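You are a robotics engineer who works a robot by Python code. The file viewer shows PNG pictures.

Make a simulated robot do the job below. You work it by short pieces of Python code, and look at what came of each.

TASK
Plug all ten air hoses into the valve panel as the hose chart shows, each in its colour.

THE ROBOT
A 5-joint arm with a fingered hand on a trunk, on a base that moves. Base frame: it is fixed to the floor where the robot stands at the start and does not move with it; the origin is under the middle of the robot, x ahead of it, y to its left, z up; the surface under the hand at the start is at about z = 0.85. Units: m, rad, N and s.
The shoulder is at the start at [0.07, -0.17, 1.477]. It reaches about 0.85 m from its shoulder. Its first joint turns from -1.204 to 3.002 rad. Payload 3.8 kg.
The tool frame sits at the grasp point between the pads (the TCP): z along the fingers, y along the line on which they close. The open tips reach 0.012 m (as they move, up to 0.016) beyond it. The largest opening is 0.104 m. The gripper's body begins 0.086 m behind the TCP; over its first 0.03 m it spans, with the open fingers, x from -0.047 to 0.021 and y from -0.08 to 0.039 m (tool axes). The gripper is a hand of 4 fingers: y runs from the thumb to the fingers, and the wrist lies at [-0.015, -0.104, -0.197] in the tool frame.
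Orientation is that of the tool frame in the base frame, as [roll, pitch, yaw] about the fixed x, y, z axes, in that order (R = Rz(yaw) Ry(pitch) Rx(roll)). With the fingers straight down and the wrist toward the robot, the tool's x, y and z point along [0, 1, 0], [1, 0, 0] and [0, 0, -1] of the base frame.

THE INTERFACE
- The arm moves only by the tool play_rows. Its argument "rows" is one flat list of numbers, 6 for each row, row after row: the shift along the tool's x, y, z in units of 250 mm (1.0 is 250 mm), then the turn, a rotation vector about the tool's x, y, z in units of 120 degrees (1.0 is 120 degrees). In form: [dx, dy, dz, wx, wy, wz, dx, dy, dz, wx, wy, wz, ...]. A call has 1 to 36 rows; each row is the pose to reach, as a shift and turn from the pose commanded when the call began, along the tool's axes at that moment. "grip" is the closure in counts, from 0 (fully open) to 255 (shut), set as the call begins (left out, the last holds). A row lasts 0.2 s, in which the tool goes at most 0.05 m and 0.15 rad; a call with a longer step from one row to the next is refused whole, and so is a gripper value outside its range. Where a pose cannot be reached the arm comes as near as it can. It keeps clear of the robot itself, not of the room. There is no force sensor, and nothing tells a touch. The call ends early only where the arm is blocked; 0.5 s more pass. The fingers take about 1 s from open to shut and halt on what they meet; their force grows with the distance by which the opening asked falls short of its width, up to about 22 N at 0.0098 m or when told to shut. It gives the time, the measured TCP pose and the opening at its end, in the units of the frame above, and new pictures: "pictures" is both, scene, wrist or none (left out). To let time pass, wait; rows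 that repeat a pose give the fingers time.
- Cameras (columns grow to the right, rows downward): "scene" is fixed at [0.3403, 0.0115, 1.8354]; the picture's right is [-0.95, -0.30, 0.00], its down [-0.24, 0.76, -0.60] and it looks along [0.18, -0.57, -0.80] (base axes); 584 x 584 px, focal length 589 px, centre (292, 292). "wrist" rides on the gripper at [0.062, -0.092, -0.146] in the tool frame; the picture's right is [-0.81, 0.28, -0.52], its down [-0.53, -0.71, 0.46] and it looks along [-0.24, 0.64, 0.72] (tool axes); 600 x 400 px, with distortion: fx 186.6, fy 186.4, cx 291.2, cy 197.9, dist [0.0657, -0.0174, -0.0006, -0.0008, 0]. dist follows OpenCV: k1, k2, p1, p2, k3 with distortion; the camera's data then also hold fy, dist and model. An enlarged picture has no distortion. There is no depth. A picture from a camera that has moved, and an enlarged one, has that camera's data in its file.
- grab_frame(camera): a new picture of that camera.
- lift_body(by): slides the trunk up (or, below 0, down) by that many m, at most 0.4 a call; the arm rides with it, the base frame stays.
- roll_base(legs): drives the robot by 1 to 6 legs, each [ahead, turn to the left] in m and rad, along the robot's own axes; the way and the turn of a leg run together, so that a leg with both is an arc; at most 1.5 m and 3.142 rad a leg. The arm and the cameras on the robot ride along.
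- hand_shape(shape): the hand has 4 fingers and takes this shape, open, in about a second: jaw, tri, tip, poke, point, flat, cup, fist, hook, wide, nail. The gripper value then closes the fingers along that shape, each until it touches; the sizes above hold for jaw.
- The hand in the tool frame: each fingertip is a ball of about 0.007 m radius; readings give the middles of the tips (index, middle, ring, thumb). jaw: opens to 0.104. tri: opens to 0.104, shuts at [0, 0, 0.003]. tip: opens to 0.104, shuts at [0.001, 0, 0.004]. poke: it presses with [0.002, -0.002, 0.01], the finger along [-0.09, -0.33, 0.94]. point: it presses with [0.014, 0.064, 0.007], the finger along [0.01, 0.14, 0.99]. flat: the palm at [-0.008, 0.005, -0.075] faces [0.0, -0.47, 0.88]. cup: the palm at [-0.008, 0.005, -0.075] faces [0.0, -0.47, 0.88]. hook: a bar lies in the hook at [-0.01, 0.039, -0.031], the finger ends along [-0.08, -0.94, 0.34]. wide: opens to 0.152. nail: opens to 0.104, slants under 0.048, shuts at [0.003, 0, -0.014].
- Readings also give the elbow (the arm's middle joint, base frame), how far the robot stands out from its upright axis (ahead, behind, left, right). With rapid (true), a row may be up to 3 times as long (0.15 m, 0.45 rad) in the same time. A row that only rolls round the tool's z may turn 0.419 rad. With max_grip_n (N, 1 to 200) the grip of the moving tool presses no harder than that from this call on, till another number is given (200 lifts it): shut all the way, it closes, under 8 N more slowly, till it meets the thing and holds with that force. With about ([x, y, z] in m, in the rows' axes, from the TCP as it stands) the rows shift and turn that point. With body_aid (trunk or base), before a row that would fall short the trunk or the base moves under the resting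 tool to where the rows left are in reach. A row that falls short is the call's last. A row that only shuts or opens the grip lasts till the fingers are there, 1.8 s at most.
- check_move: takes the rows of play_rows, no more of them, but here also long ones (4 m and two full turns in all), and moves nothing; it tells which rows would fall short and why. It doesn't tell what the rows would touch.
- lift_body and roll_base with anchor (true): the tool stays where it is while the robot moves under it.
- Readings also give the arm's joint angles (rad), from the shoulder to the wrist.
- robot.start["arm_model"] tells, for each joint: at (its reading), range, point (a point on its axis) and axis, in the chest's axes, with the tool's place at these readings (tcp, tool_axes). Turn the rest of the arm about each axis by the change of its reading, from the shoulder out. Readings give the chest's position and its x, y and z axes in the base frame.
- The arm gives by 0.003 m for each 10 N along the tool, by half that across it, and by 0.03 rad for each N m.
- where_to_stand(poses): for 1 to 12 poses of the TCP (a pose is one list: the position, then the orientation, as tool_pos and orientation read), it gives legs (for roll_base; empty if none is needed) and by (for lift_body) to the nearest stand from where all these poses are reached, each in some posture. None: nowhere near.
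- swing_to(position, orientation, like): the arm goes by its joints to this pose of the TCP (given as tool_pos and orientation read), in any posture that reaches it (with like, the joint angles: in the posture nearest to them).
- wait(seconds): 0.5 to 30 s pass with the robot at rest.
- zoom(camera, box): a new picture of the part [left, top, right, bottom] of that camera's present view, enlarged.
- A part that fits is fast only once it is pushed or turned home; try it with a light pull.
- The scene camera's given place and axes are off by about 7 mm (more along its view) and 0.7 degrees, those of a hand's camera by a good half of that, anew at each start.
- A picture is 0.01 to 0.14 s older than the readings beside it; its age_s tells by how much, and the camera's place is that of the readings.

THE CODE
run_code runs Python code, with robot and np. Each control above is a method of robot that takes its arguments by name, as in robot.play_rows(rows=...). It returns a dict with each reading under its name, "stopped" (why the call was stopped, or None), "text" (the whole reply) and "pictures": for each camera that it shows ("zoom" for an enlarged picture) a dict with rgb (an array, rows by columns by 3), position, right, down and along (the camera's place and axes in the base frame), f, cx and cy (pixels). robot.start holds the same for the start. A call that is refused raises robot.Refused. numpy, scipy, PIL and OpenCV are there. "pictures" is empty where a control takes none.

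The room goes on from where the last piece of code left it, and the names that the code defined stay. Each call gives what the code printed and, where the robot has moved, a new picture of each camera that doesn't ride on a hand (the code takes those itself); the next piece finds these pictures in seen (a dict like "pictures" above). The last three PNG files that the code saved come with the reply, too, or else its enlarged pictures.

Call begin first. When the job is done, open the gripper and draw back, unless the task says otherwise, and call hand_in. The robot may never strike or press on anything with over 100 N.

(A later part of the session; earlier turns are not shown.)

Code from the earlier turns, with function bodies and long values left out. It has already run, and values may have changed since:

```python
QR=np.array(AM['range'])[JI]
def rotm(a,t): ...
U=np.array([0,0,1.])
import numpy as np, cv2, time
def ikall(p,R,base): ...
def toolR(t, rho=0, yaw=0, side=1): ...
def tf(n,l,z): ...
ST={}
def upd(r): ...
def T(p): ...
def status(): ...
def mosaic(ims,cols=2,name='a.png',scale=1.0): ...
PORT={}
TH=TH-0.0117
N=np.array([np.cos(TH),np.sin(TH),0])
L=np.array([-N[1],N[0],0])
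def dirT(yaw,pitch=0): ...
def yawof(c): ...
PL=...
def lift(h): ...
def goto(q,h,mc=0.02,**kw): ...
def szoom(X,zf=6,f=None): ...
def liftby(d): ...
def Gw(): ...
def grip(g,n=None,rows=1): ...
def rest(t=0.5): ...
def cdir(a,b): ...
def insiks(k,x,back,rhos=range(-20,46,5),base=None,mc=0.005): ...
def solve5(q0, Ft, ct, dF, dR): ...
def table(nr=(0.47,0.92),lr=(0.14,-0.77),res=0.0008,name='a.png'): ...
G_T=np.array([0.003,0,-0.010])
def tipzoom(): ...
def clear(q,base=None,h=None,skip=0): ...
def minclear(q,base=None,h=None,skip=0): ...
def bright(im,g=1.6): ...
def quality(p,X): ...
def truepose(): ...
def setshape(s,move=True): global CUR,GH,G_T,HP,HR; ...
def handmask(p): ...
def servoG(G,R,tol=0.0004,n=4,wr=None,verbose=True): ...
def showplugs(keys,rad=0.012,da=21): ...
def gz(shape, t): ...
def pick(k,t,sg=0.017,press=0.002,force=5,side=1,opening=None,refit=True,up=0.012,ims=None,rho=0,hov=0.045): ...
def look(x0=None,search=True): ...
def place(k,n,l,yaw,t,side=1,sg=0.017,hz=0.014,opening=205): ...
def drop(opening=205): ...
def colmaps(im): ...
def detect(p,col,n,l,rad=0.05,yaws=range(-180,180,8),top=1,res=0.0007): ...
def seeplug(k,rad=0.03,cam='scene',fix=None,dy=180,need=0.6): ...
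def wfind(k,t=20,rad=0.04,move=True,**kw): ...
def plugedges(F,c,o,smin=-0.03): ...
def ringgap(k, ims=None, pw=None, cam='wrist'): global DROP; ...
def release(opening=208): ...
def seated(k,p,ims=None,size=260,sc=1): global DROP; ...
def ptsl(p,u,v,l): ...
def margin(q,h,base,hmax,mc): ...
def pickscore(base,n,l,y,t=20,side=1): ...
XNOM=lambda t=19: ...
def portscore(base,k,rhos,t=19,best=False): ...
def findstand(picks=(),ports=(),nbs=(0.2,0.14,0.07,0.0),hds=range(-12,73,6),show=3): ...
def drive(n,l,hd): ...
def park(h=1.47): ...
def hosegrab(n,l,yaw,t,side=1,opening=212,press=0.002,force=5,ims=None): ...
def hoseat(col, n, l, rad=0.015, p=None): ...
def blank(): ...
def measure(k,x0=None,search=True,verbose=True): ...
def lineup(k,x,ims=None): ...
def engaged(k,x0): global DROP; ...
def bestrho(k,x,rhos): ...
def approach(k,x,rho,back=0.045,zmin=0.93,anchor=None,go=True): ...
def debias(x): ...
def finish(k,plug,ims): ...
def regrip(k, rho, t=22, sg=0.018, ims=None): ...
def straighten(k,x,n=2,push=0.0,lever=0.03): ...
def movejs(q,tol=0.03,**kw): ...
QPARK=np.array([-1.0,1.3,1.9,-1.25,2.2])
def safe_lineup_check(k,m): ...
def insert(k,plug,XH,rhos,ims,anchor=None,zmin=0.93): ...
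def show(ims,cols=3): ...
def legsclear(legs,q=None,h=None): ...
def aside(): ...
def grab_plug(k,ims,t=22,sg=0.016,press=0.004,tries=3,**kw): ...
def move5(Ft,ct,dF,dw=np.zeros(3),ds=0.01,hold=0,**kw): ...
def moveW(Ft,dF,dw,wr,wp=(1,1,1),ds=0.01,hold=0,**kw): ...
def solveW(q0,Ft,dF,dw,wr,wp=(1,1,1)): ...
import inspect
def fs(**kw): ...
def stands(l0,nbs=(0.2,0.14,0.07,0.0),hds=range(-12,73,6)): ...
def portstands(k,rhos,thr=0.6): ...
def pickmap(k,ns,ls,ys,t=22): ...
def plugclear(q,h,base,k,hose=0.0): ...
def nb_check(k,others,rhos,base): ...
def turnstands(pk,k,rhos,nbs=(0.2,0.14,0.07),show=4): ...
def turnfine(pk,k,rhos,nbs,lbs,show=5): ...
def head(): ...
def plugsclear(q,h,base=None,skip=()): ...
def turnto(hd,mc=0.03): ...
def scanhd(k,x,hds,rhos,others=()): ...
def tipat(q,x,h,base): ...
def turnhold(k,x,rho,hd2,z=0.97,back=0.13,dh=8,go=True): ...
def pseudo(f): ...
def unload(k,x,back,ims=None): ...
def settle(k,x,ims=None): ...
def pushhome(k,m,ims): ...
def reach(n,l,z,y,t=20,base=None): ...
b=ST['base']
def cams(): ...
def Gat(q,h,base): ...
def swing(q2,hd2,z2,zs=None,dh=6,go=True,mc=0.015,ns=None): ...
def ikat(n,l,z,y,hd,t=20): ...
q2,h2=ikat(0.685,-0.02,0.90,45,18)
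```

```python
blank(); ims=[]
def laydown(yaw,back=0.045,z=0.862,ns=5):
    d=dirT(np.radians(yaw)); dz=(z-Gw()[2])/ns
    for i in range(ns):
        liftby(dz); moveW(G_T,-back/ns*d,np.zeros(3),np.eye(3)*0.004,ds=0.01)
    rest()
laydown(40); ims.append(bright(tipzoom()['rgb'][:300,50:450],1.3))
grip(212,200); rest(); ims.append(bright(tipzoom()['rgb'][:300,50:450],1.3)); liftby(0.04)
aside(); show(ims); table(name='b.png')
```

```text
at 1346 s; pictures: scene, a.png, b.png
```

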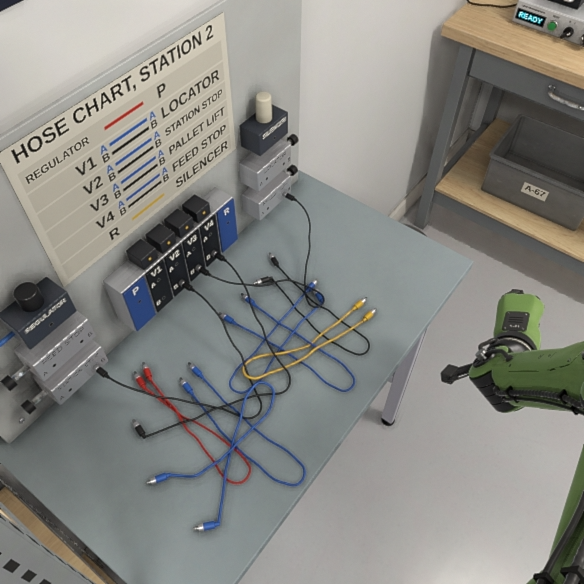

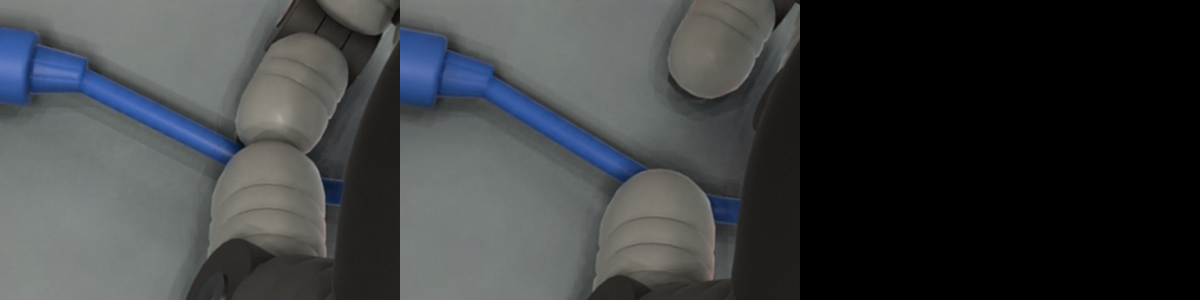

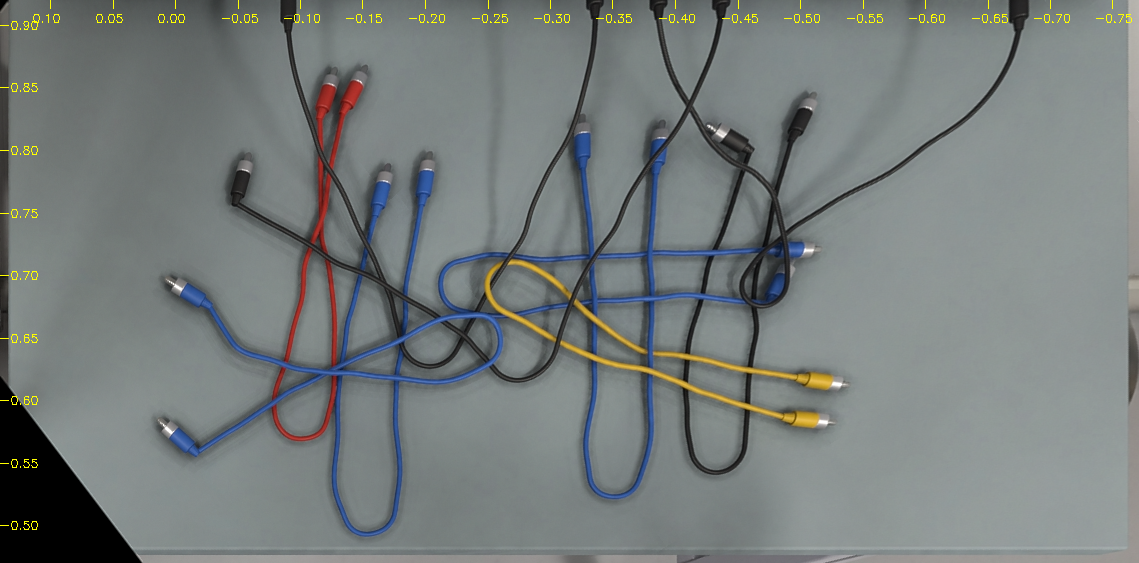

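```python
blank()
PL['B1b']=(0.685,-0.01,55); PL['B1a']=(0.568,0.0,48)
for k in ('B1b','B1a','K1a'): seeplug(k,0.03)
findstand(picks=[(*PL['K1a'][:3],22)],ports=[('FDB',(-10,-5,0,5,10))],show=6)
findstand(picks=[(*PL['B1b'][:3],22)],ports=[('STA',(-10,-5,0))],show=6)
findstand(picks=[(*PL['K1a'][:3],22),(*PL['B1b'][:3],22)],ports=[('FDB',(-10,-5,0,5,10)),('STA',(-10,-5,0))],show=6)
```

```text
B1b scene (0.6824,-0.0135,57.8) det 2.10 rms 0.11 used 0.94
B1a scene (0.5667,-0.0047,47.9) det 2.09 rms 0.10 used 0.92
K1a scene (0.7706,-0.0511,-15.6) det 2.03 rms 0.09 used 0.92
current -1.00 of 62 [(0.9, 0.07, 0.249, 36), (0.95, 0.14, 0.289, 30), (0.88, 0.07, 0.289, 36), (0.94, 0.07, 0.209, 42), (0.9, 0.2, 0.369, 18), (0.95, 0.14, 0.329, 30)]
current -1.00 of 29 [(0.81, 0.07, 0.007, 60), (0.73, 0.14, -0.153, 72), (0.7, 0.14, -0.073, 66), (0.6, 0.14, 0.327, 30), (-0.01, 0.2, 0.367, 18), (-0.19, 0.14, 0.287, 30)]
current -1.00 of 16 [(0.6, 0.14, 0.327, 30), (0.52, 0.07, 0.007, 60), (0.05, 0.07, -0.073, 66), (-0.01, 0.2, 0.367, 18), (-0.11, 0.07, 0.047, 54), (-0.19, 0.14, 0.287, 30)]
at 1346 s; pictures: a.png
```

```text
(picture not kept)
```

```python
blank(); ims=[]
pseudo(bestrho); pseudo(margin)
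drive(0.14,0.32,30)
print(pickscore(ST['base'],*PL['K1a'][:3],22))
XH=grab_plug('K1a',ims,opening=204); show(ims)
scanhd('FDB',XH,[head()],(-10,-5,0,5,10))
```

```text
55: 
56: build_lis0 =>out 
57: insiks k np r_ GH 0.0135 cdir x 3 None binary_sl call_func0 * + x 3 None binary_sl build_tup2 binary_su 0.0 rhos 0.003 ('rhos', 'mc') call_kw5 get_iter to L2 unpack_se3 =>rho, q =>h, out append margin q, h ST 'base' binary_su 1.48 0.003 call5 0.01 list rhos call1 index rho call1 * - rho build_tup2 call1 to L1 end_for 
58: max out call1 1 binary_su return_va

2: 
3: min q QR None None build_sli2 0 build_tup2 binary_su - min call0 QR None None build_sli2 1 build_tup2 binary_su q - min call0 call2 =>m 
4: min m 0.3 / hmax, h - 0.06 / h 1.12 - 0.06 / q 2 binary_su 0.35 - 0.4 / 1.9 abs q 3 binary_su call1 - 0.3 / 1.0 call6 =>s 
5: s 0 bool(>) to L1 min s min clear q, base h 9 call4 values call0 call1 mc - 0.004 / call2 =>s 
6: s return_va
legs [[0.0, -0.315], [-0.166, 0.0], [0.0, 0.349], [0.25, 0.0], [0.0, 0.175]] 0.06558912813367224
tcp(T) [ 0.6198 -0.0729  1.0051] q [-1.019  1.316  1.897 -1.239  2.224] h 1.471 base(T) [0.1441 0.3213] hd 30.6 w 0.0174
1.0
pick K1a [ 0.1   0.72  1.05 -1.35  2.36] 1.375 ('table', 0.007) ('rack', 0.031)
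  refit [0.3 0.1] 0.2 rms 0.10 used 0.91
  err [ -0.5  -2.8 -19.6] [-0.2 -0.1  0.2] loc 9
  err [  0.1   0.3 -21.1] [ 0.2  0.2 -0.3] loc 9
  down [-1.2 -0.1 -2.8] [[0.0031, 0.0169, -0.0139], [0.0028, -0.0174, -0.0154]]
  width 0.009 0.0064
  F [17.6 -3.1 -6.2] pitch 23.3 side -2.9 grip at -15.4 off y -0.3 out -1.3 rms 0.07 used 0.76 sd [0.2 0.4 0.6 0.8 0.6]
  F [17.4 -3.4 -6.2] pitch 22.8 side -3.6 grip at -15.2 off y -0.5 out -1.2 rms 0.07 used 0.75 sd [0.2 0.4 0.6 0.9 0.6]
30.588019592072413 -10 [ 0.29  0.95  1.2  -1.51  1.97] 1.337 m 1.00 ('reg', 0.024) []
30.588019592072413 -5 [ 0.31  0.87  1.01 -1.32  2.01] 1.408 m 1.00 ('reg', 0.024) []
30.588019592072413 0 [ 0.38  0.8   0.76 -1.11  2.  ] 1.466 m 0.23 ('rack', 0.016) []
at 1370 s; pictures: scene, a.png
```

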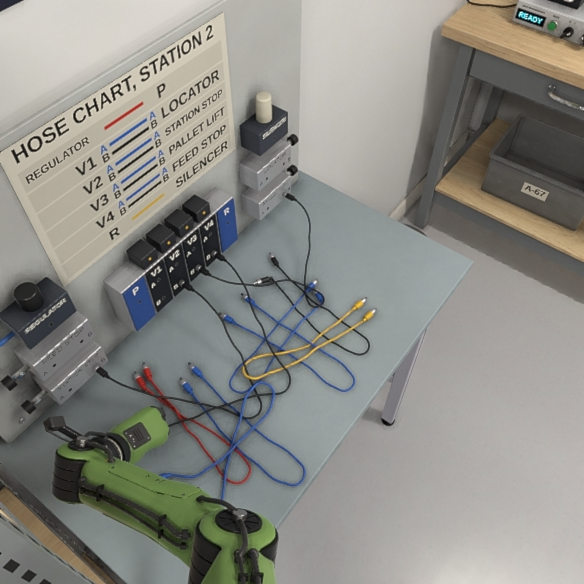

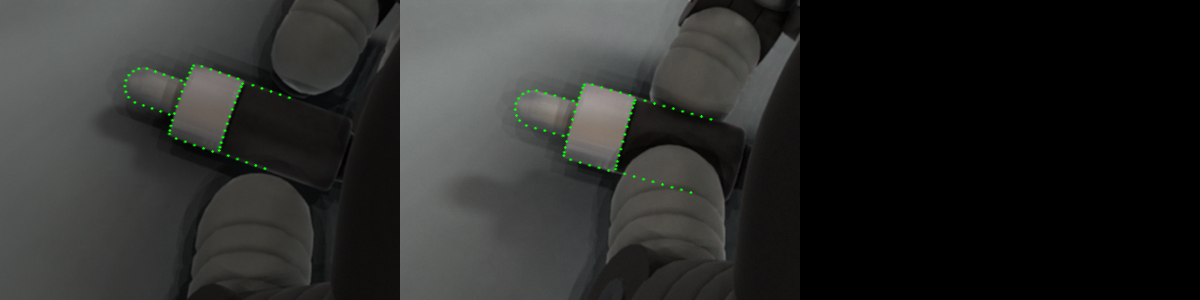

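```python
blank(); ims=[]
def insert(k,plug,XH,rhos,ims,anchor=None,zmin=0.93):
    rho=bestrho(k,XH,rhos); approach(k,XH,rho,zmin=zmin,anchor=None if anchor is None else PORT[anchor]-0.04*N)
    m=lineup(k,XH,ims); ST['m']=m; assert safe_lineup_check(k,m)>0.002
    ok=pushhome(k,m,ims); assert ok,'not home'
    finish(k,plug,ims)
try: insert('FDB','K1a',XH,(-5,-10),ims,anchor='V4B',zmin=0.95)
finally: show(ims)
```

```text
approach FDB rho -5: h 1.408 via 1.469 b 0.1 clear 0.032/0.020 n 0.80..0.85 z 0.95..1.07 span 0.34
 tip [-35.9  -5.3  -1.2] yaw 0.0 pit -0.8 | t 23.2 s -3.9 at -15.3 y 0.8 out 0.6 rms 0.10 u 0.79 w 5.1 | loc 15
 tip [-16.3  -0.1  -0.5] yaw -0.1 pit 0.3 | t 23.2 s -3.8 at -15.3 y 0.8 out 0.6 rms 0.10 u 0.78 w 5.1 | loc 17
 tip [-8.2 -1.2  1.6] yaw -3.8 pit 3.0 | t 20.5 s 0.4 at -15.9 y 0.9 out 0.6 rms 0.07 u 0.75 w 5.1 | loc 15
 tip [-3.8  0.2 -0.5] yaw -0.4 pit 0.4 | t 21.3 s -0.8 at -15.8 y 1.0 out 0.9 rms 0.09 u 0.78 w 4.9 | loc 12
 clearance when home ('reg', 0.02)
 F [-6.1 -0.1  0.2] yaw -0.2 pit -3.9 G [-20.5   0.9   1.2] | t 25.6 at -14.5 out 0.2 rms 0.07 u 0.70 w 4.9 | loc 11
 F [-3.8 -0.4  0.1] yaw 1.6 pit -2.3 G [-16.9   0.3   1.1] | t 23.8 at -13.1 out 0.6 rms 0.09 u 0.68 w 5.2 | loc 8
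 F [0.7 0.5 0.7] yaw 0.9 pit 2.2 G [-12.7   1.    0.1] | t 19.5 at -13.3 out -0.1 rms 0.12 u 0.63 w 5.2 | loc 4
   (np.float64(-0.35), 31.4, array([0.6, 0.4]))
 cmd 18.0 slip 0.5
   unload (np.float64(-0.34), 32.8, array([0.7, 0.2]))
   unload (np.float64(-0.34), 33.3, array([0. , 0.2]))
   unloaded (np.float64(-0.24), 33.4, array([-0.6,  0.1]))
FDB seated: gap -0.19 off [ 0.1 -0. ] ang [-0.7 -0.1] rms 0.06 used 0.91 loc 16
at 1394 s; pictures: scene, a.png
```

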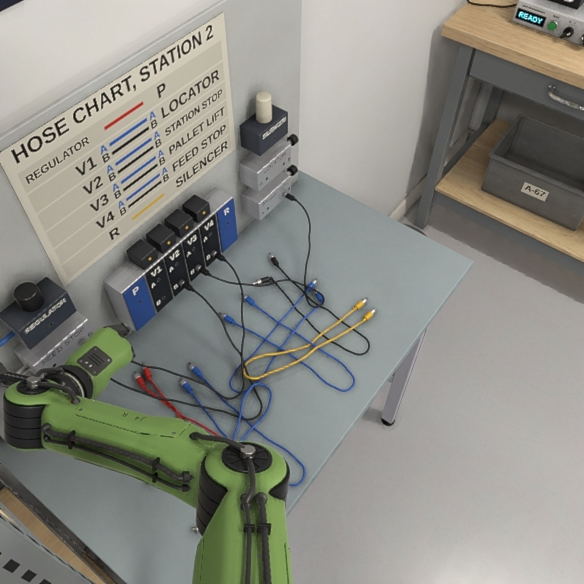

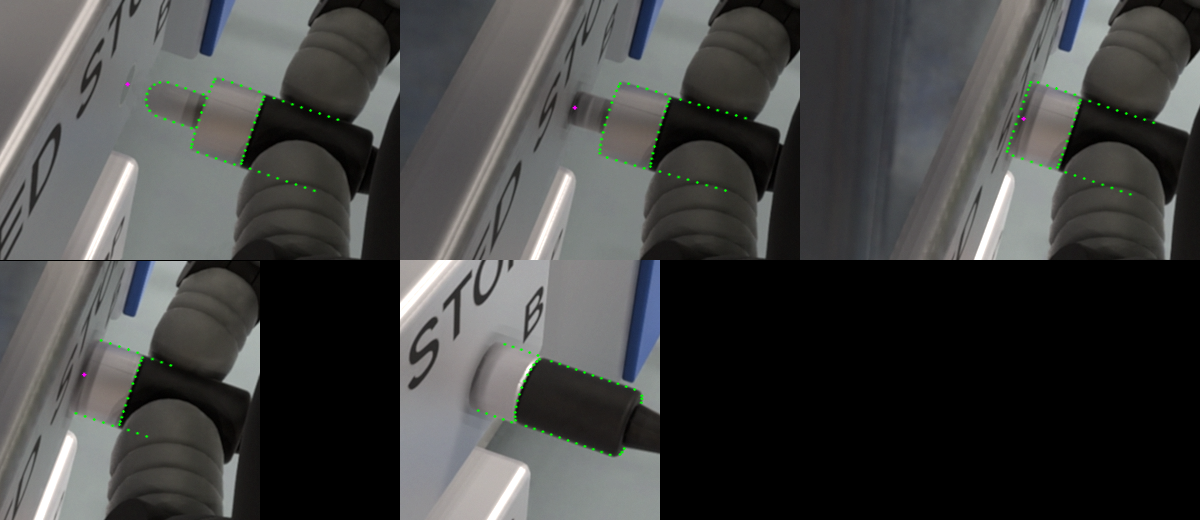

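```python
blank()
pseudo(park); pseudo(goto)
park0=park
def retreat(nmax=0.73):
    # up a little and straight back from the panel before any swing to the side
    if T(Gw())[0]>nmax+0.01:
        up=min(0.03,1.483-ST['cp'][2])
        if up>0.003 and min(clear(ST['q'],None,ST['cp'][2]+up,4).values())>0.01: liftby(up)
        d=T(Gw())[0]-nmax; q=ST['q']; ct=np.array([1.,0,0])
        moveW(G_T,-d*N+0.25*d*U,np.zeros(3),np.eye(3)*0.01,ds=0.02)
def park(h=1.47):
    retreat(); park0(h)
retreat(); status(); print(minclear(ST['q']))
q=ST['q']
for s in np.linspace(0,1,7): print(Gat(q+(QPARK-q)*s,1.47,ST['base']).round(2),end=' ')
```

```text
44: 
45: ST 'cp' binary_su 2 binary_su =>h0 
46: h, h0 bool(>) to L2 
47: min <code object <genexpr> at 0x7fde45b497d0, file "<string>", line 47> make_func np linspace h0 0.01 + h 8 call3 get_iter call0 call1 =>c 
48: c 0.02 bool(<) to L1 
49: moveW G_T -0.05 N * np zeros 3 call1 0.02 np eye 3 call1 * call4 min <code object <genexpr> at 0x7fde45b49920, file "<string>", line 49> make_func np linspace h0 0.01 + h 8 call3 get_iter call0 call1 =>c, c 0.012 bool(>) to L1 load_asse c call0 raise_var1 
50: lift h call1 
51: min <code object <genexpr> at 0x7fde4639b280, file "<string>", line 51> make_func np linspace 0.1 1 12 call3 get_iter call0 call1 =>c, c 0.025 bool(>) to L3 load_asse c call0 raise_var1 
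52: movejs QPARK 0.06 ('tol',) call_kw2 rest call0 None
q hm q0 
9: 
10: ST 'cp' binary_su 2 binary_su =>h0 ST 'q' binary_su =>q0 
11: max h, h0 call2 build_lis1 (0.04, 0.08, 0.15) get_iter d build_lis0 get_iter to L2 =>d min 1.48 max h, h0 call2 d + call2 list_appe2 to L1 end_for =>d + get_iter to L7 =>hm 
12: min min hm q q0 build_tup3 <code object <genexpr> at 0x7fde45b48c00, file "<string>", line 12> make_func closure np linspace 0.1 0.9 17 call3 get_iter call0 call1 1 call2 =>c 
13: c, mc bool(>) to L4 to L3 
14: hm h0 0.002 + bool(>) to L5 lift hm call1 
15: movejs q build_tup1 build_map0 kw dict_merg1 call_func1 jerr q call1 0.05 bool(<) to L6 load_asse raise_var1 
16: lift h call1 None 
11: end_for 
17: Exception 'no clear path %.3f' c % call1 raise_var1 
None: 
11: =>d reraise0
moveW left [-0. -0.  0.] [10.8  0.7  3.6]
tcp(T) [ 0.7314 -0.0764  1.0773] q [-0.298  1.066  1.728 -1.834  2.368] h 1.438 base(T) [0.1446 0.3232] hd 30.6 w 0.0199
('rack', 0.005)
[ 0.73 -0.07  1.12] [ 0.72 -0.08  1.1 ] [ 0.71 -0.08  1.09] [ 0.69 -0.08  1.07] [ 0.68 -0.07  1.05] [ 0.65 -0.07  1.03] [ 0.62 -0.06  1.01]
at 1397 s; pictures: scene, a.png
```

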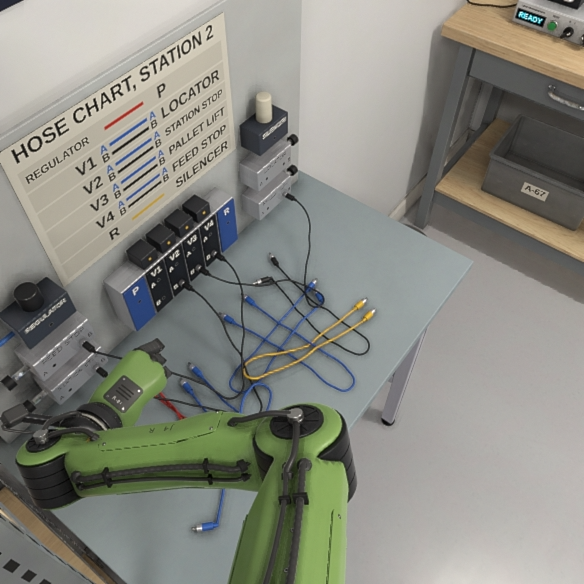

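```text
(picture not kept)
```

```python
blank()
park=park0
q=ST['q']
print([minclear(q+(QPARK-q)*s,None,ST['cp'][2]) for s in np.linspace(0,1,9)])
q3=solve5(q,G_T,np.array([0,0,1.]),-0.03*L,np.eye(3)); print(q3.round(2),[minclear(q+(q3-q)*s) for s in np.linspace(0,1,4)],[minclear(q3+(QPARK-q3)*s) for s in np.linspace(0,1,9)])
```

```text
[('rack', 0.005), ('rack', 0.014), ('rack', 0.022), ('rack', 0.03), ('rack', 0.038), ('rack', 0.045), ('rack', 0.053), ('rack', 0.054), ('rack', 0.056)]
Traceback (most recent call last):
  File "code148", line 5, in <module>
    q3=solve5(q,G_T,np.array([0,0,1.]),-0.03*L,np.eye(3)); print(q3.round(2),[minclear(q+(q3-q)*s) for s in np.linspace(0,1,4)],[minclear(q3+(QPARK-q3)*s) for s in np.linspace(0,1,9)])
AssertionError: solve5 failed
at 1397 s; pictures: a.png
```

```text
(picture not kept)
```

```python
blank()
movejs(q+(QPARK-q)*0.5); aside()
for k in ('B1b','B1a'): seeplug(k,0.04)
table()
```

```text
B1b scene (0.6823,-0.0135,57.8) det 2.08 rms 0.10 used 0.98
B1a scene (0.5678,-0.0024,46.4) det 2.08 rms 0.12 used 0.93
at 1405 s; pictures: scene, a.png
```

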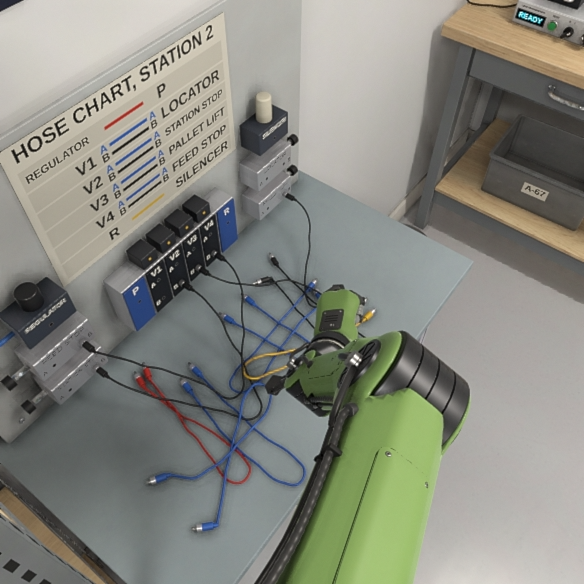

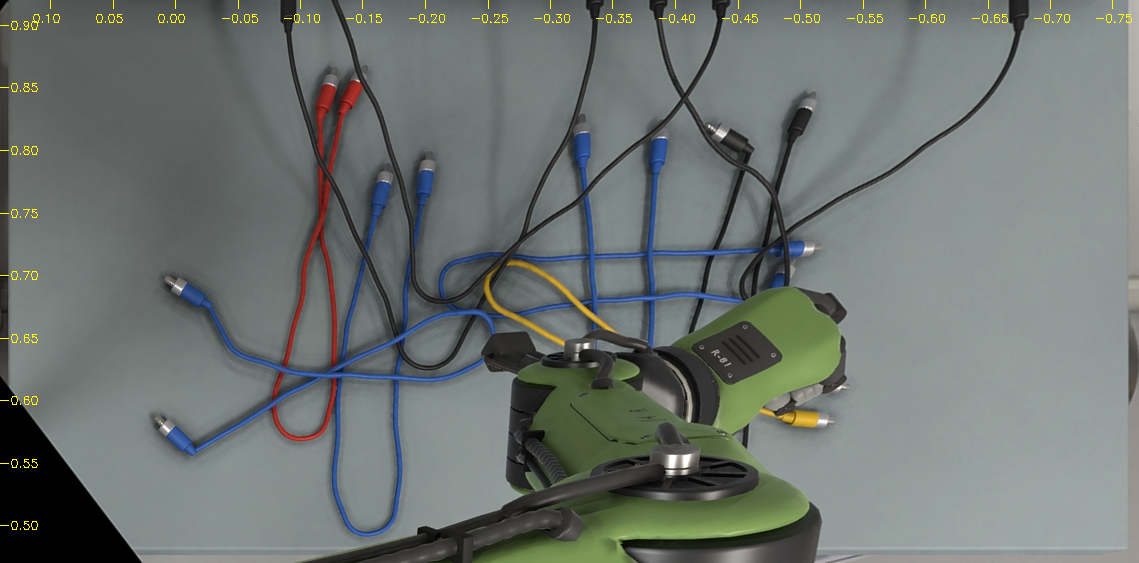

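```python
blank()
b=ST['base']
print([(hd,round(float(pickscore((b[0],b[1],TH+np.radians(hd)),*PL['B1b'][:3],22)),2)) for hd in range(6,46,3)])
scanhd('STA',XNOM(21),range(21,40,3),(-10,-5,0,5),['STB','FDB'])
```

```text
[(6, 0.44), (9, 0.72), (12, 0.76), (15, 0.81), (18, -1.0), (21, 1.0), (24, 1.0), (27, 1.0), (30, 0.51), (33, -0.7), (36, -1.0), (39, -1.0), (42, -1.0), (45, -1.0)]
24 5 [ 0.48  0.7   1.06 -1.4   1.84] 1.322 m 1.00 ('cylL', 0.022) [('STB', 0.0018), ('FDB', 0.0174)]
27 0 [ 0.42  0.78  1.18 -1.5   1.87] 1.29 m 1.00 ('rack', 0.019) [('STB', 0.0029), ('FDB', 0.0173)]
27 5 [ 0.44  0.7   0.89 -1.22  1.91] 1.379 m 1.00 ('rack', 0.011) [('STB', 0.0018), ('FDB', 0.0174)]
30 -5 [ 0.34  0.86  1.25 -1.57  1.91] 1.269 m 0.48 ('rack', 0.005) [('STB', 0.0047), ('FDB', 0.0179)]
30 0 [ 0.35  0.77  1.02 -1.33  1.96] 1.352 m 1.00 ('rack', 0.019) [('STB', 0.0029), ('FDB', 0.0173)]
33 -5 [ 0.26  0.84  1.11 -1.41  2.01] 1.331 m 0.49 ('rack', 0.005) [('STB', 0.0047), ('FDB', 0.0179)]
33 0 [ 0.32  0.77  0.87 -1.19  2.02] 1.395 m 0.42 ('rack', 0.005) [('STB', 0.0029), ('FDB', 0.0173)]
36 -5 [ 0.22  0.83  0.97 -1.28  2.08] 1.375 m 0.49 ('rack', 0.005) [('STB', 0.0047), ('FDB', 0.0179)]
at 1405 s; pictures: a.png
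```

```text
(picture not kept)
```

```python
blank(); ims=[]
park(); turnto(26.5)
XH=grab_plug('B1b',ims,opening=204); show(ims)
scanhd('STA',XH,[head()],(-5,-2,0,2,5),['STB','FDB'])
```

```text
tcp(T) [ 0.5911 -0.1025  1.0042] q [-0.998  1.297  1.902 -1.253  2.196] h 1.470 base(T) [0.1477 0.3238] hd 26.5 w 0.0199
pick B1b [-0.74  1.13  1.6  -0.44  2.13] 1.346 ('table', 0.007) ('table', 0.052)
  refit [-0.1 -0.1] 0.3 rms 0.09 used 0.97
  err [  2.6   2.7 -20.7] [-0.  -0.   0.2] loc 9
  err [ -0.7   0.5 -21.5] [-0.4  0.5  0.2] loc 9
  down [-1.  -0.2 -2.6] [[0.0026, 0.0181, -0.0139], [0.0028, -0.018, -0.0147]]
  width 0.0097 0.0074
  F [17.5 -2.3 -5.5] pitch 24.6 side -1.6 grip at -15.5 off y 0.2 out -1.0 rms 0.05 used 0.87 sd [0.2 0.4 0.6 0.7 0.5]
  F [17.3 -2.3 -5.2] pitch 23.7 side -1.8 grip at -15.4 off y 0.2 out -0.4 rms 0.06 used 0.87 sd [0.2 0.4 0.6 0.7 0.5]
26.568160921051852 -2 [ 0.47  0.84  1.36 -1.7   1.85] 1.205 m 0.68 ('rack', 0.01) [('STB', 0.0036), ('FDB', 0.0211)]
26.568160921051852 0 [ 0.41  0.8   1.26 -1.56  1.91] 1.264 m 1.00 ('rack', 0.016) [('STB', 0.003), ('FDB', 0.0209)]
26.568160921051852 2 [ 0.4   0.76  1.16 -1.45  1.95] 1.306 m 1.00 ('rack', 0.022) [('STB', 0.0026), ('FDB', 0.0209)]
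26.568160921051852 5 [ 0.41  0.71  0.99 -1.28  1.97] 1.36 m 1.00 ('rack', 0.021) [('STB', 0.0012), ('FDB', 0.021)]
at 1423 s; pictures: scene, a.png
```

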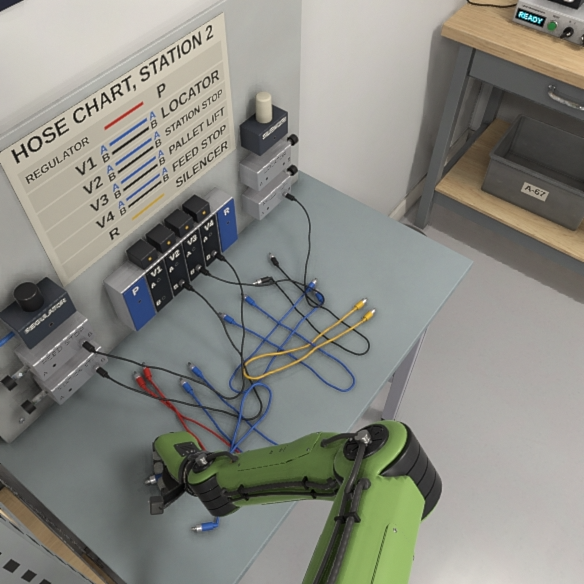

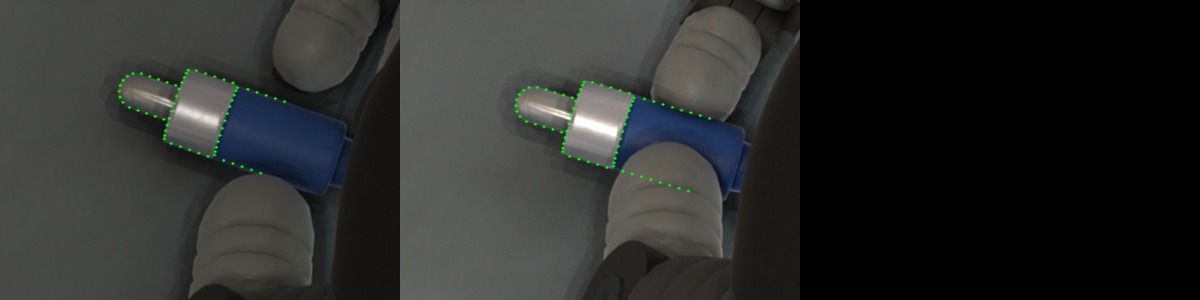

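```python
blank(); ims=[]
def prepose(k,x,rho,back,hd2=None):
    b=ST['base']; hd1=head(); hd2=hd1 if hd2 is None else hd2; B=(b[0],b[1],TH+np.radians(hd2)); ct=cdir(*x[3:5])
    r_,q2,h2=max(insiks(k,x,0.0,rhos=[rho],base=B,mc=0.003),key=lambda s:margin(s[1],s[2],B,1.48,0.003))
    for s in range(int(back/0.015)):
        q=solve5(q2,x[:3],ct,rotm(U,np.radians(hd1-hd2))@(-0.015*N),np.eye(3))
        if min((q-QR[:,0]).min(),(QR[:,1]-q).min())<0.12 or min(clear(q,B,h2,4).values())<0.016: break
        q2=q
    return q2,h2
q2,h2=prepose('STA',XH,2,0.10); print(q2.round(2),h2,Gat(q2,h2,ST['base']))
liftby(0.1); swing(q2,head(),0.95,zs=0.97,mc=0.012)
mosaic(cams())
```

```text
[ 0.33  0.77  1.25 -1.49  1.98] 1.3064760106199587 [ 0.8554 -0.0198  0.9255]
  hd 27 h 1.437 clear 0.094 plugs 0.049 FDB G [ 0.68 -0.01  0.96] .. [ 0.75 -0.04  0.97]
  hd 27 h 1.414 clear 0.071 plugs 0.017 FDB G [ 0.75 -0.04  0.97] .. [ 0.79 -0.06  0.97]
  hd 27 h 1.393 clear 0.048 plugs 0.003 FDB G [ 0.79 -0.06  0.97] .. [ 0.82 -0.06  0.97]
Traceback (most recent call last):
  File "code152", line 11, in <module>
    liftby(0.1); swing(q2,head(),0.95,zs=0.97,mc=0.012)
                 ~~~~~^^^^^^^^^^^^^^^^^^^^^^^^^^^^^^^^^
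  File "code142", line 12, in swing
    print('  hd %.0f h %.3f clear %.3f plugs %.3f %s G %s .. %s'%(hd,h,c,*cp_,tt[2].round(2),tt[-1].round(2))); assert not go or (c>mc and cp_[0]>0.01)
                                                                                                                       ^^^^^^^^^^^^^^^^^^^^^^^^^^^^^^^^
AssertionError
at 1424 s; pictures: scene, a.png
```

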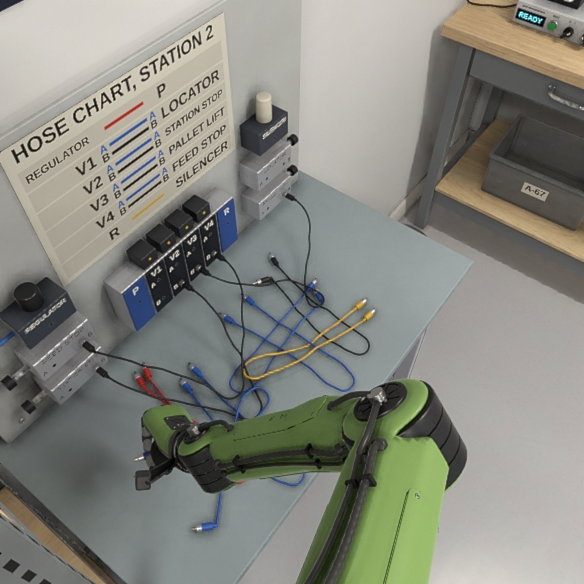

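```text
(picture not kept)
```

```python
blank()
ct=cdir(*XH[3:5])
for rho in (0,2,5,7):
    for r_,q,h in insiks('STA',XH,0.0,rhos=[rho],mc=0.003):
        if margin(q,h,ST['base'],1.48,0.003)<0.3: continue
        row=[]
        for s in range(6):
            row.append((minclear(q,None,h,4),round(float(plugclear(q,h,ST['base'],'FDB',0.015)[0]),3),round(q[3],2).item()))
            q=solve5(q,XH[:3],ct,-0.015*N,np.eye(3))
        print(rho,round(h,3),row)
```

```text
0 1.266 [(('rack', 0.016), 0.018, -1.56), (('rack', 0.011), 0.021, -1.6), (('rack', 0.007), 0.028, -1.64), (('rack', 0.003), 0.037, -1.67), (('rack', -0.001), 0.048, -1.71), (('rack', -0.005), 0.057, -1.74)]
2 1.308 [(('cylL', 0.017), 0.018, -1.45), (('rack', 0.017), 0.021, -1.49), (('rack', 0.013), 0.028, -1.53), (('rack', 0.009), 0.037, -1.56), (('rack', 0.006), 0.048, -1.6), (('rack', 0.003), 0.059, -1.63)]
5 1.361 [(('cylL', 0.017), 0.018, -1.28), (('rack', 0.026), 0.021, -1.33), (('rack', 0.023), 0.027, -1.37), (('rack', 0.019), 0.037, -1.41), (('rack', 0.016), 0.048, -1.44), (('rack', 0.013), 0.059, -1.47)]
7 1.392 [(('rack', 0.011), 0.018, -1.17), (('rack', 0.021), 0.021, -1.22), (('rack', 0.029), 0.028, -1.27), (('rack', 0.025), 0.037, -1.31), (('rack', 0.022), 0.048, -1.34), (('rack', 0.02), 0.059, -1.38)]
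at 1424 s; pictures: a.png
```

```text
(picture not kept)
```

```python
blank()
r_,q2,h2=[s for s in insiks('STA',XH,0.0,rhos=[5],mc=0.003) if margin(s[1],s[2],ST['base'],1.48,0.003)>0.3][0]
for s in range(5): q2=solve5(q2,XH[:3],ct,-0.015*N,np.eye(3))
print(q2.round(2),ST['q'].round(2))
swing(q2,head(),0.93,go=False,ns=6)
for (n,l,y) in ((0.70,-0.01,25),(0.72,-0.01,20),(0.74,-0.01,15)):
    qa,ha=ikat(n,l,0.94,y,head(),22); print((n,l,y),qa.round(2),round(ha,3),minclear(qa,None,ha),[ (Gat(qa+(q2-qa)*s,1.37,ST['base']).round(2).tolist(),minclear(qa+(q2-qa)*s,None,1.37)[1]) for s in (0,0.33,0.66,1)])
```

```text
[ 0.08  0.77  1.41 -1.47  2.14] [-0.73  1.13  1.59 -0.42  2.13]
  hd 27 h 1.437 clear 0.093 plugs 0.072 FDB G [ 0.68 -0.01  0.96] .. [ 0.72 -0.03  0.96]
  hd 27 h 1.421 clear 0.088 plugs 0.056 FDB G [ 0.72 -0.03  0.96] .. [ 0.75 -0.04  0.95]
  hd 27 h 1.406 clear 0.083 plugs 0.048 STB G [ 0.75 -0.04  0.95] .. [ 0.77 -0.05  0.95]
  hd 27 h 1.393 clear 0.064 plugs 0.038 STB G [ 0.77 -0.05  0.95] .. [ 0.78 -0.05  0.94]
  hd 27 h 1.380 clear 0.039 plugs 0.031 STB G [ 0.78 -0.05  0.94] .. [ 0.79 -0.04  0.94]
  hd 27 h 1.366 clear 0.013 plugs 0.031 STB G [ 0.79 -0.04  0.94] .. [ 0.8  -0.02  0.93]
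(0.7, -0.01, 25) [-0.39  0.81  1.57 -0.99  2.12] 1.461 ('rack', 0.054) [([0.7, -0.01, 0.85], -0.006), ([0.74, -0.02, 0.87], 0.018), ([0.77, -0.02, 0.9], 0.027), ([0.8, -0.02, 0.93], 0.013)]
(0.72, -0.01, 20) [-0.29  0.77  1.51 -1.07  2.1 ] 1.46 ('rack', 0.045) [([0.72, -0.01, 0.85], -0.005), ([0.75, -0.02, 0.88], 0.02), ([0.78, -0.02, 0.9], 0.023), ([0.8, -0.02, 0.93], 0.013)]
(0.74, -0.01, 15) [-0.19  0.75  1.46 -1.15  2.1 ] 1.452 ('rack', 0.035) [([0.74, -0.01, 0.86], 0.003), ([0.76, -0.01, 0.88], 0.027), ([0.78, -0.02, 0.91], 0.02), ([0.8, -0.02, 0.93], 0.013)]
at 1424 s; pictures: a.png
```

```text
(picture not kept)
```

```python
blank()
r_,q2,h2=[s for s in insiks('STA',XH,0.0,rhos=[5],mc=0.003) if margin(s[1],s[2],ST['base'],1.48,0.003)>0.3][0]
for s in range(3): q2=solve5(q2,XH[:3],ct,-0.015*N,np.eye(3))
qa,ha=ikat(0.72,-0.01,0.94,20,head(),22)
swing(qa,head(),0.94); swing(q2,head(),Gat(q2,h2,ST['base'])[2],ns=4); lift(h2); rest()
mosaic(cams())
```

```text
hd 27 h 1.451 clear 0.088 plugs 0.091 FDB G [ 0.68 -0.01  0.96] .. [ 0.71 -0.03  0.95]
  hd 27 h 1.454 clear 0.073 plugs 0.090 FDB G [ 0.71 -0.03  0.96] .. [ 0.72 -0.03  0.95]
  hd 27 h 1.460 clear 0.045 plugs 0.091 FDB G [ 0.72 -0.03  0.95] .. [ 0.72 -0.01  0.94]
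tcp(T) [ 0.7192 -0.009   0.9299] q [-0.284  0.771  1.506 -1.068  2.103] h 1.462 base(T) [0.1449 0.3216] hd 26.6 w 0.0052
  hd 27 h 1.439 clear 0.038 plugs 0.067 STB G [ 0.72 -0.01  0.94] .. [ 0.75 -0.02  0.94]
  hd 27 h 1.415 clear 0.031 plugs 0.042 STB G [ 0.75 -0.02  0.94] .. [ 0.78 -0.02  0.93]
  hd 27 h 1.388 clear 0.025 plugs 0.022 STB G [ 0.78 -0.02  0.93] .. [ 0.8  -0.02  0.93]
  hd 27 h 1.361 clear 0.019 plugs 0.007 STB G [ 0.8  -0.02  0.93] .. [ 0.82 -0.02  0.93]
Traceback (most recent call last):
  File "code155", line 5, in <module>
    swing(qa,head(),0.94); swing(q2,head(),Gat(q2,h2,ST['base'])[2],ns=4); lift(h2); rest()
                           ~~~~~^^^^^^^^^^^^^^^^^^^^^^^^^^^^^^^^^^^^^^^^^
  File "code142", line 12, in swing
    print('  hd %.0f h %.3f clear %.3f plugs %.3f %s G %s .. %s'%(hd,h,c,*cp_,tt[2].round(2),tt[-1].round(2))); assert not go or (c>mc and cp_[0]>0.01)
                                                                                                                       ^^^^^^^^^^^^^^^^^^^^^^^^^^^^^^^^
AssertionError
at 1430 s; pictures: scene, a.png
```

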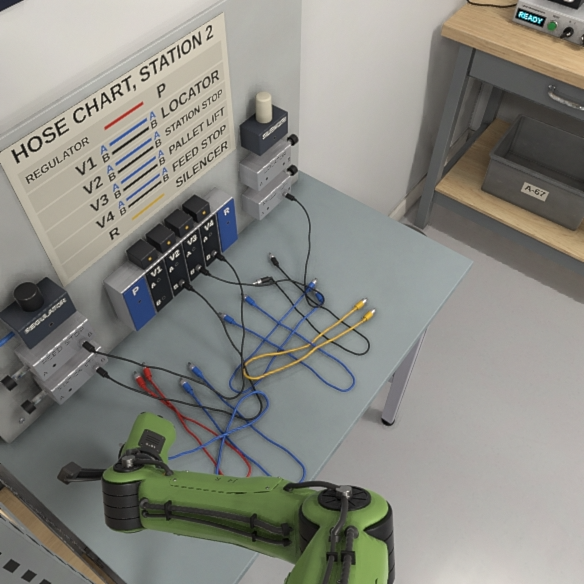

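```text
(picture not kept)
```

```python
blank()
src=inspect.getsource(swing).replace("go=True,mc=0.015,ns=None","go=True,mc=0.015,ns=None,pc=0.01").replace("cp_[0]>0.01","cp_[0]>pc")
SRC=globals().get('SRC',{}); SRC['swing']=src; exec(src,globals())
swing(q2,head(),Gat(q2,h2,ST['base'])[2],ns=4,pc=0.004); lift(h2); rest()
mosaic(cams())
```

```text
hd 27 h 1.439 clear 0.038 plugs 0.067 STB G [ 0.72 -0.01  0.94] .. [ 0.75 -0.02  0.94]
  hd 27 h 1.415 clear 0.031 plugs 0.042 STB G [ 0.75 -0.02  0.94] .. [ 0.78 -0.02  0.93]
  hd 27 h 1.388 clear 0.025 plugs 0.022 STB G [ 0.78 -0.02  0.93] .. [ 0.8  -0.02  0.93]
  hd 27 h 1.361 clear 0.019 plugs 0.007 STB G [ 0.8  -0.02  0.93] .. [ 0.82 -0.02  0.93]
tcp(T) [ 0.8254 -0.0203  0.9156] q [ 0.197  0.747  1.271 -1.41   2.079] h 1.358 base(T) [0.1455 0.3226] hd 26.6 w 0.0051
at 1442 s; pictures: scene, a.png
```

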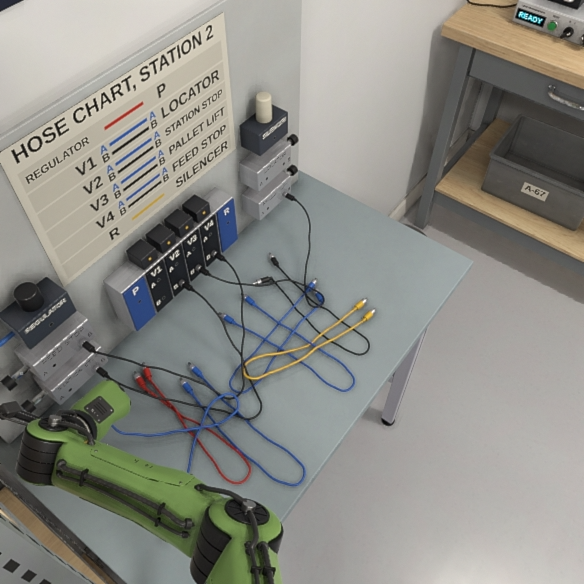

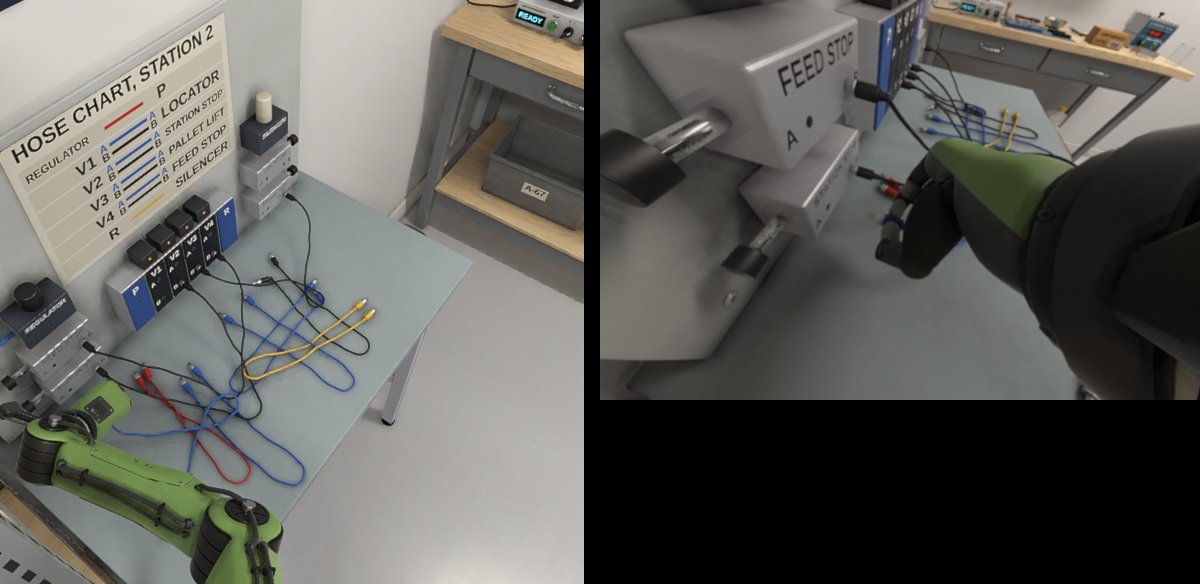

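```python
blank(); ims=[]
def plugin(k,plug,XH,ims):
    m=lineup(k,XH,ims); ST['m']=m; assert safe_lineup_check(k,m)>0.002
    ok=pushhome(k,m,ims); assert ok,'not home'
    finish(k,plug,ims)
try: plugin('STA','B1b',XH,ims)
finally: show(ims); print(minclear(ST['q']))
```

```text
tip [-36.5  -2.2   3.4] yaw -0.7 pit 1.5 | t 22.4 s -1.3 at -15.7 y 1.0 out 0.4 rms 0.11 u 0.71 w 5.1 | loc 18
 tip [-16.1  -0.3   1.1] yaw -0.1 pit 0.8 | t 21.9 s -1.4 at -15.7 y 1.0 out 0.4 rms 0.11 u 0.66 w 5.1 | loc 14
 tip [-9.   0.2  0.2] yaw -0.3 pit -0.3 | t 21.9 s -1.2 at -15.7 y 0.9 out 0.4 rms 0.12 u 0.65 w 5.1 | loc 13
 tip [-5.4  0.4 -0.7] yaw -0.1 pit -0.1 | t 22.0 s -1.3 at -15.7 y 0.9 out 0.1 rms 0.12 u 0.65 w 5.1 | loc 8
 clearance when home ('rack', 0.014)
 F [-5.8  0.5 -0.4] yaw -0.8 pit 1.9 G [-20.5   1.6  -0.8] | t 19.8 at -14.6 out -0.0 rms 0.07 u 0.53 w 5.1 | loc 5
 F [-3.8 -0.8  0.4] yaw -0.5 pit 5.6 G [-17.5   0.8  -0.6] | t 16.0 at -13.7 out 0.2 rms 0.14 u 0.49 w 5.1 | loc 3
 F [0.9 1.8 4.8] yaw 3.4 pit 9.1 G [-13.    0.4  -0.6] | t 13.0 at -14.6 out -3.0 rms 0.14 u 0.56 w 5.2 | loc 3
   (np.float64(-0.11), 25.9, array([0.3, 1.4]))
 cmd 20.0 slip 0.0
   unload (np.float64(-0.2), 24.5, array([0.9, 0.5]))
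   unload (np.float64(-0.5), 25.8, array([0.6, 0.5]))
   unload (np.float64(-0.41), 24.4, array([0.5, 0.5]))
   unloaded (np.float64(-0.27), 26.9, array([-0.5,  0.3]))
STA seated: gap 0.02 off [0.1 0. ] ang [-1.6 -0.1] rms 0.06 used 0.93 loc 17
('rack', 0.016)
at 1462 s; pictures: scene, a.png
```

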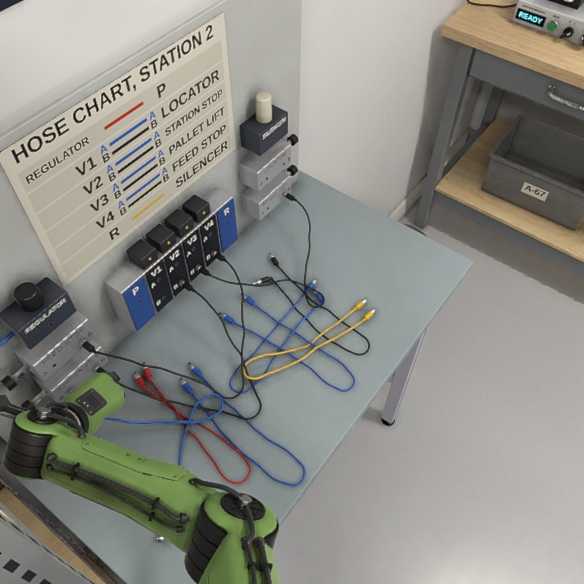

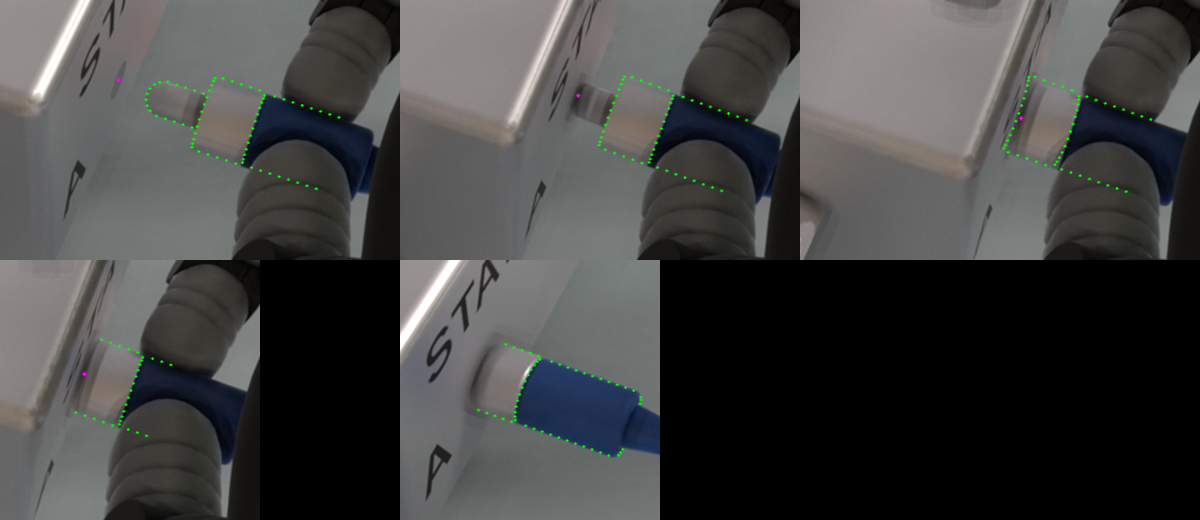

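```python
blank()
swing(qa,head(),0.97,ns=3,pc=0.004,mc=0.012); park()
drive(0.14,-0.2,30); aside(); table()
```

```text
hd 27 h 1.406 clear 0.016 plugs 0.006 FDB G [ 0.83 -0.02  1.  ] .. [ 0.8  -0.02  0.96]
  hd 27 h 1.450 clear 0.024 plugs 0.022 FDB G [ 0.8  -0.02  1.  ] .. [ 0.76 -0.02  0.96]
  hd 27 h 1.483 clear 0.034 plugs 0.053 FDB G [ 0.76 -0.02  1.  ] .. [ 0.72 -0.01  0.96]
tcp(T) [ 0.7178 -0.0115  0.9537] q [-0.293  0.777  1.517 -1.068  2.108] h 1.485 base(T) [0.1448 0.3214] hd 26.6 w 0.0193
legs [[0.0, -2.044], [0.522, 0.0], [0.0, 2.104]] 0.08711538045717611
tcp(T) [ 0.616  -0.6075  1.0184] q [-1.005  1.304  1.901 -1.251  2.21 ] h 1.485 base(T) [ 0.1335 -0.2215] hd 31.6 w 0.0193
at 1490 s; pictures: scene, a.png
```

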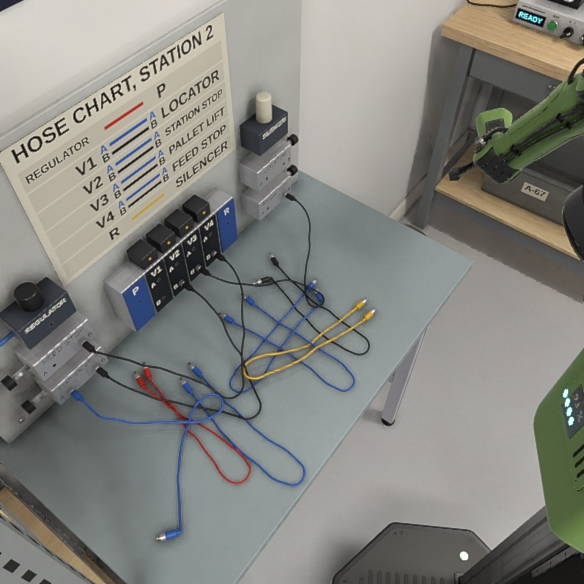

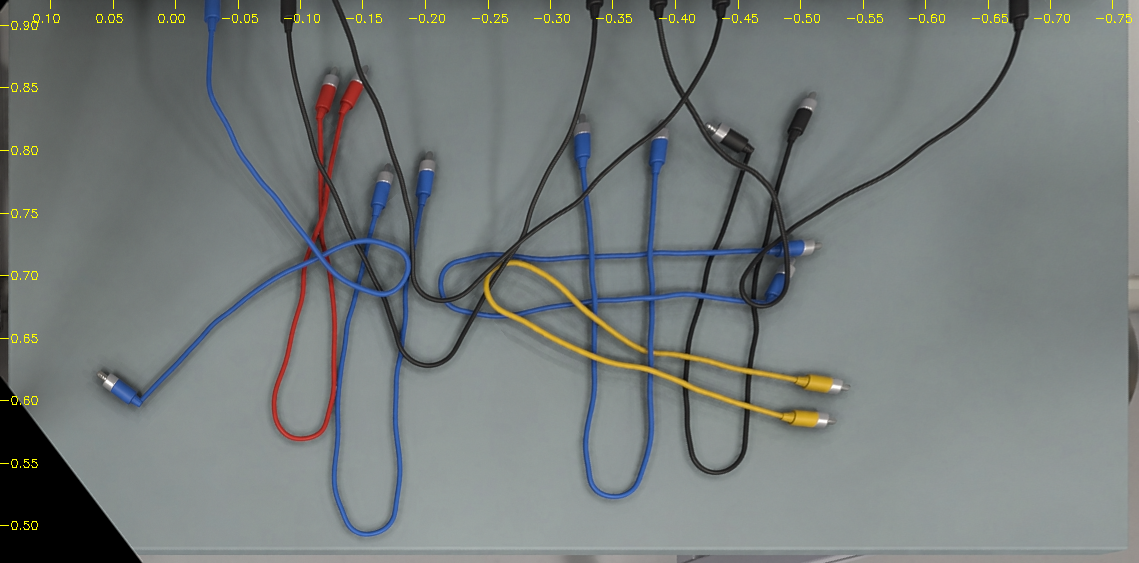

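```python
blank()
show([bright(szoom(tf(n,l,0.855),6)['rgb'],1.2) for n,l in ((0.69,-0.26),(0.69,-0.37),(0.70,-0.47),(0.79,-0.45))],cols=2)
```

```text
at 1490 s; pictures: a.png
```

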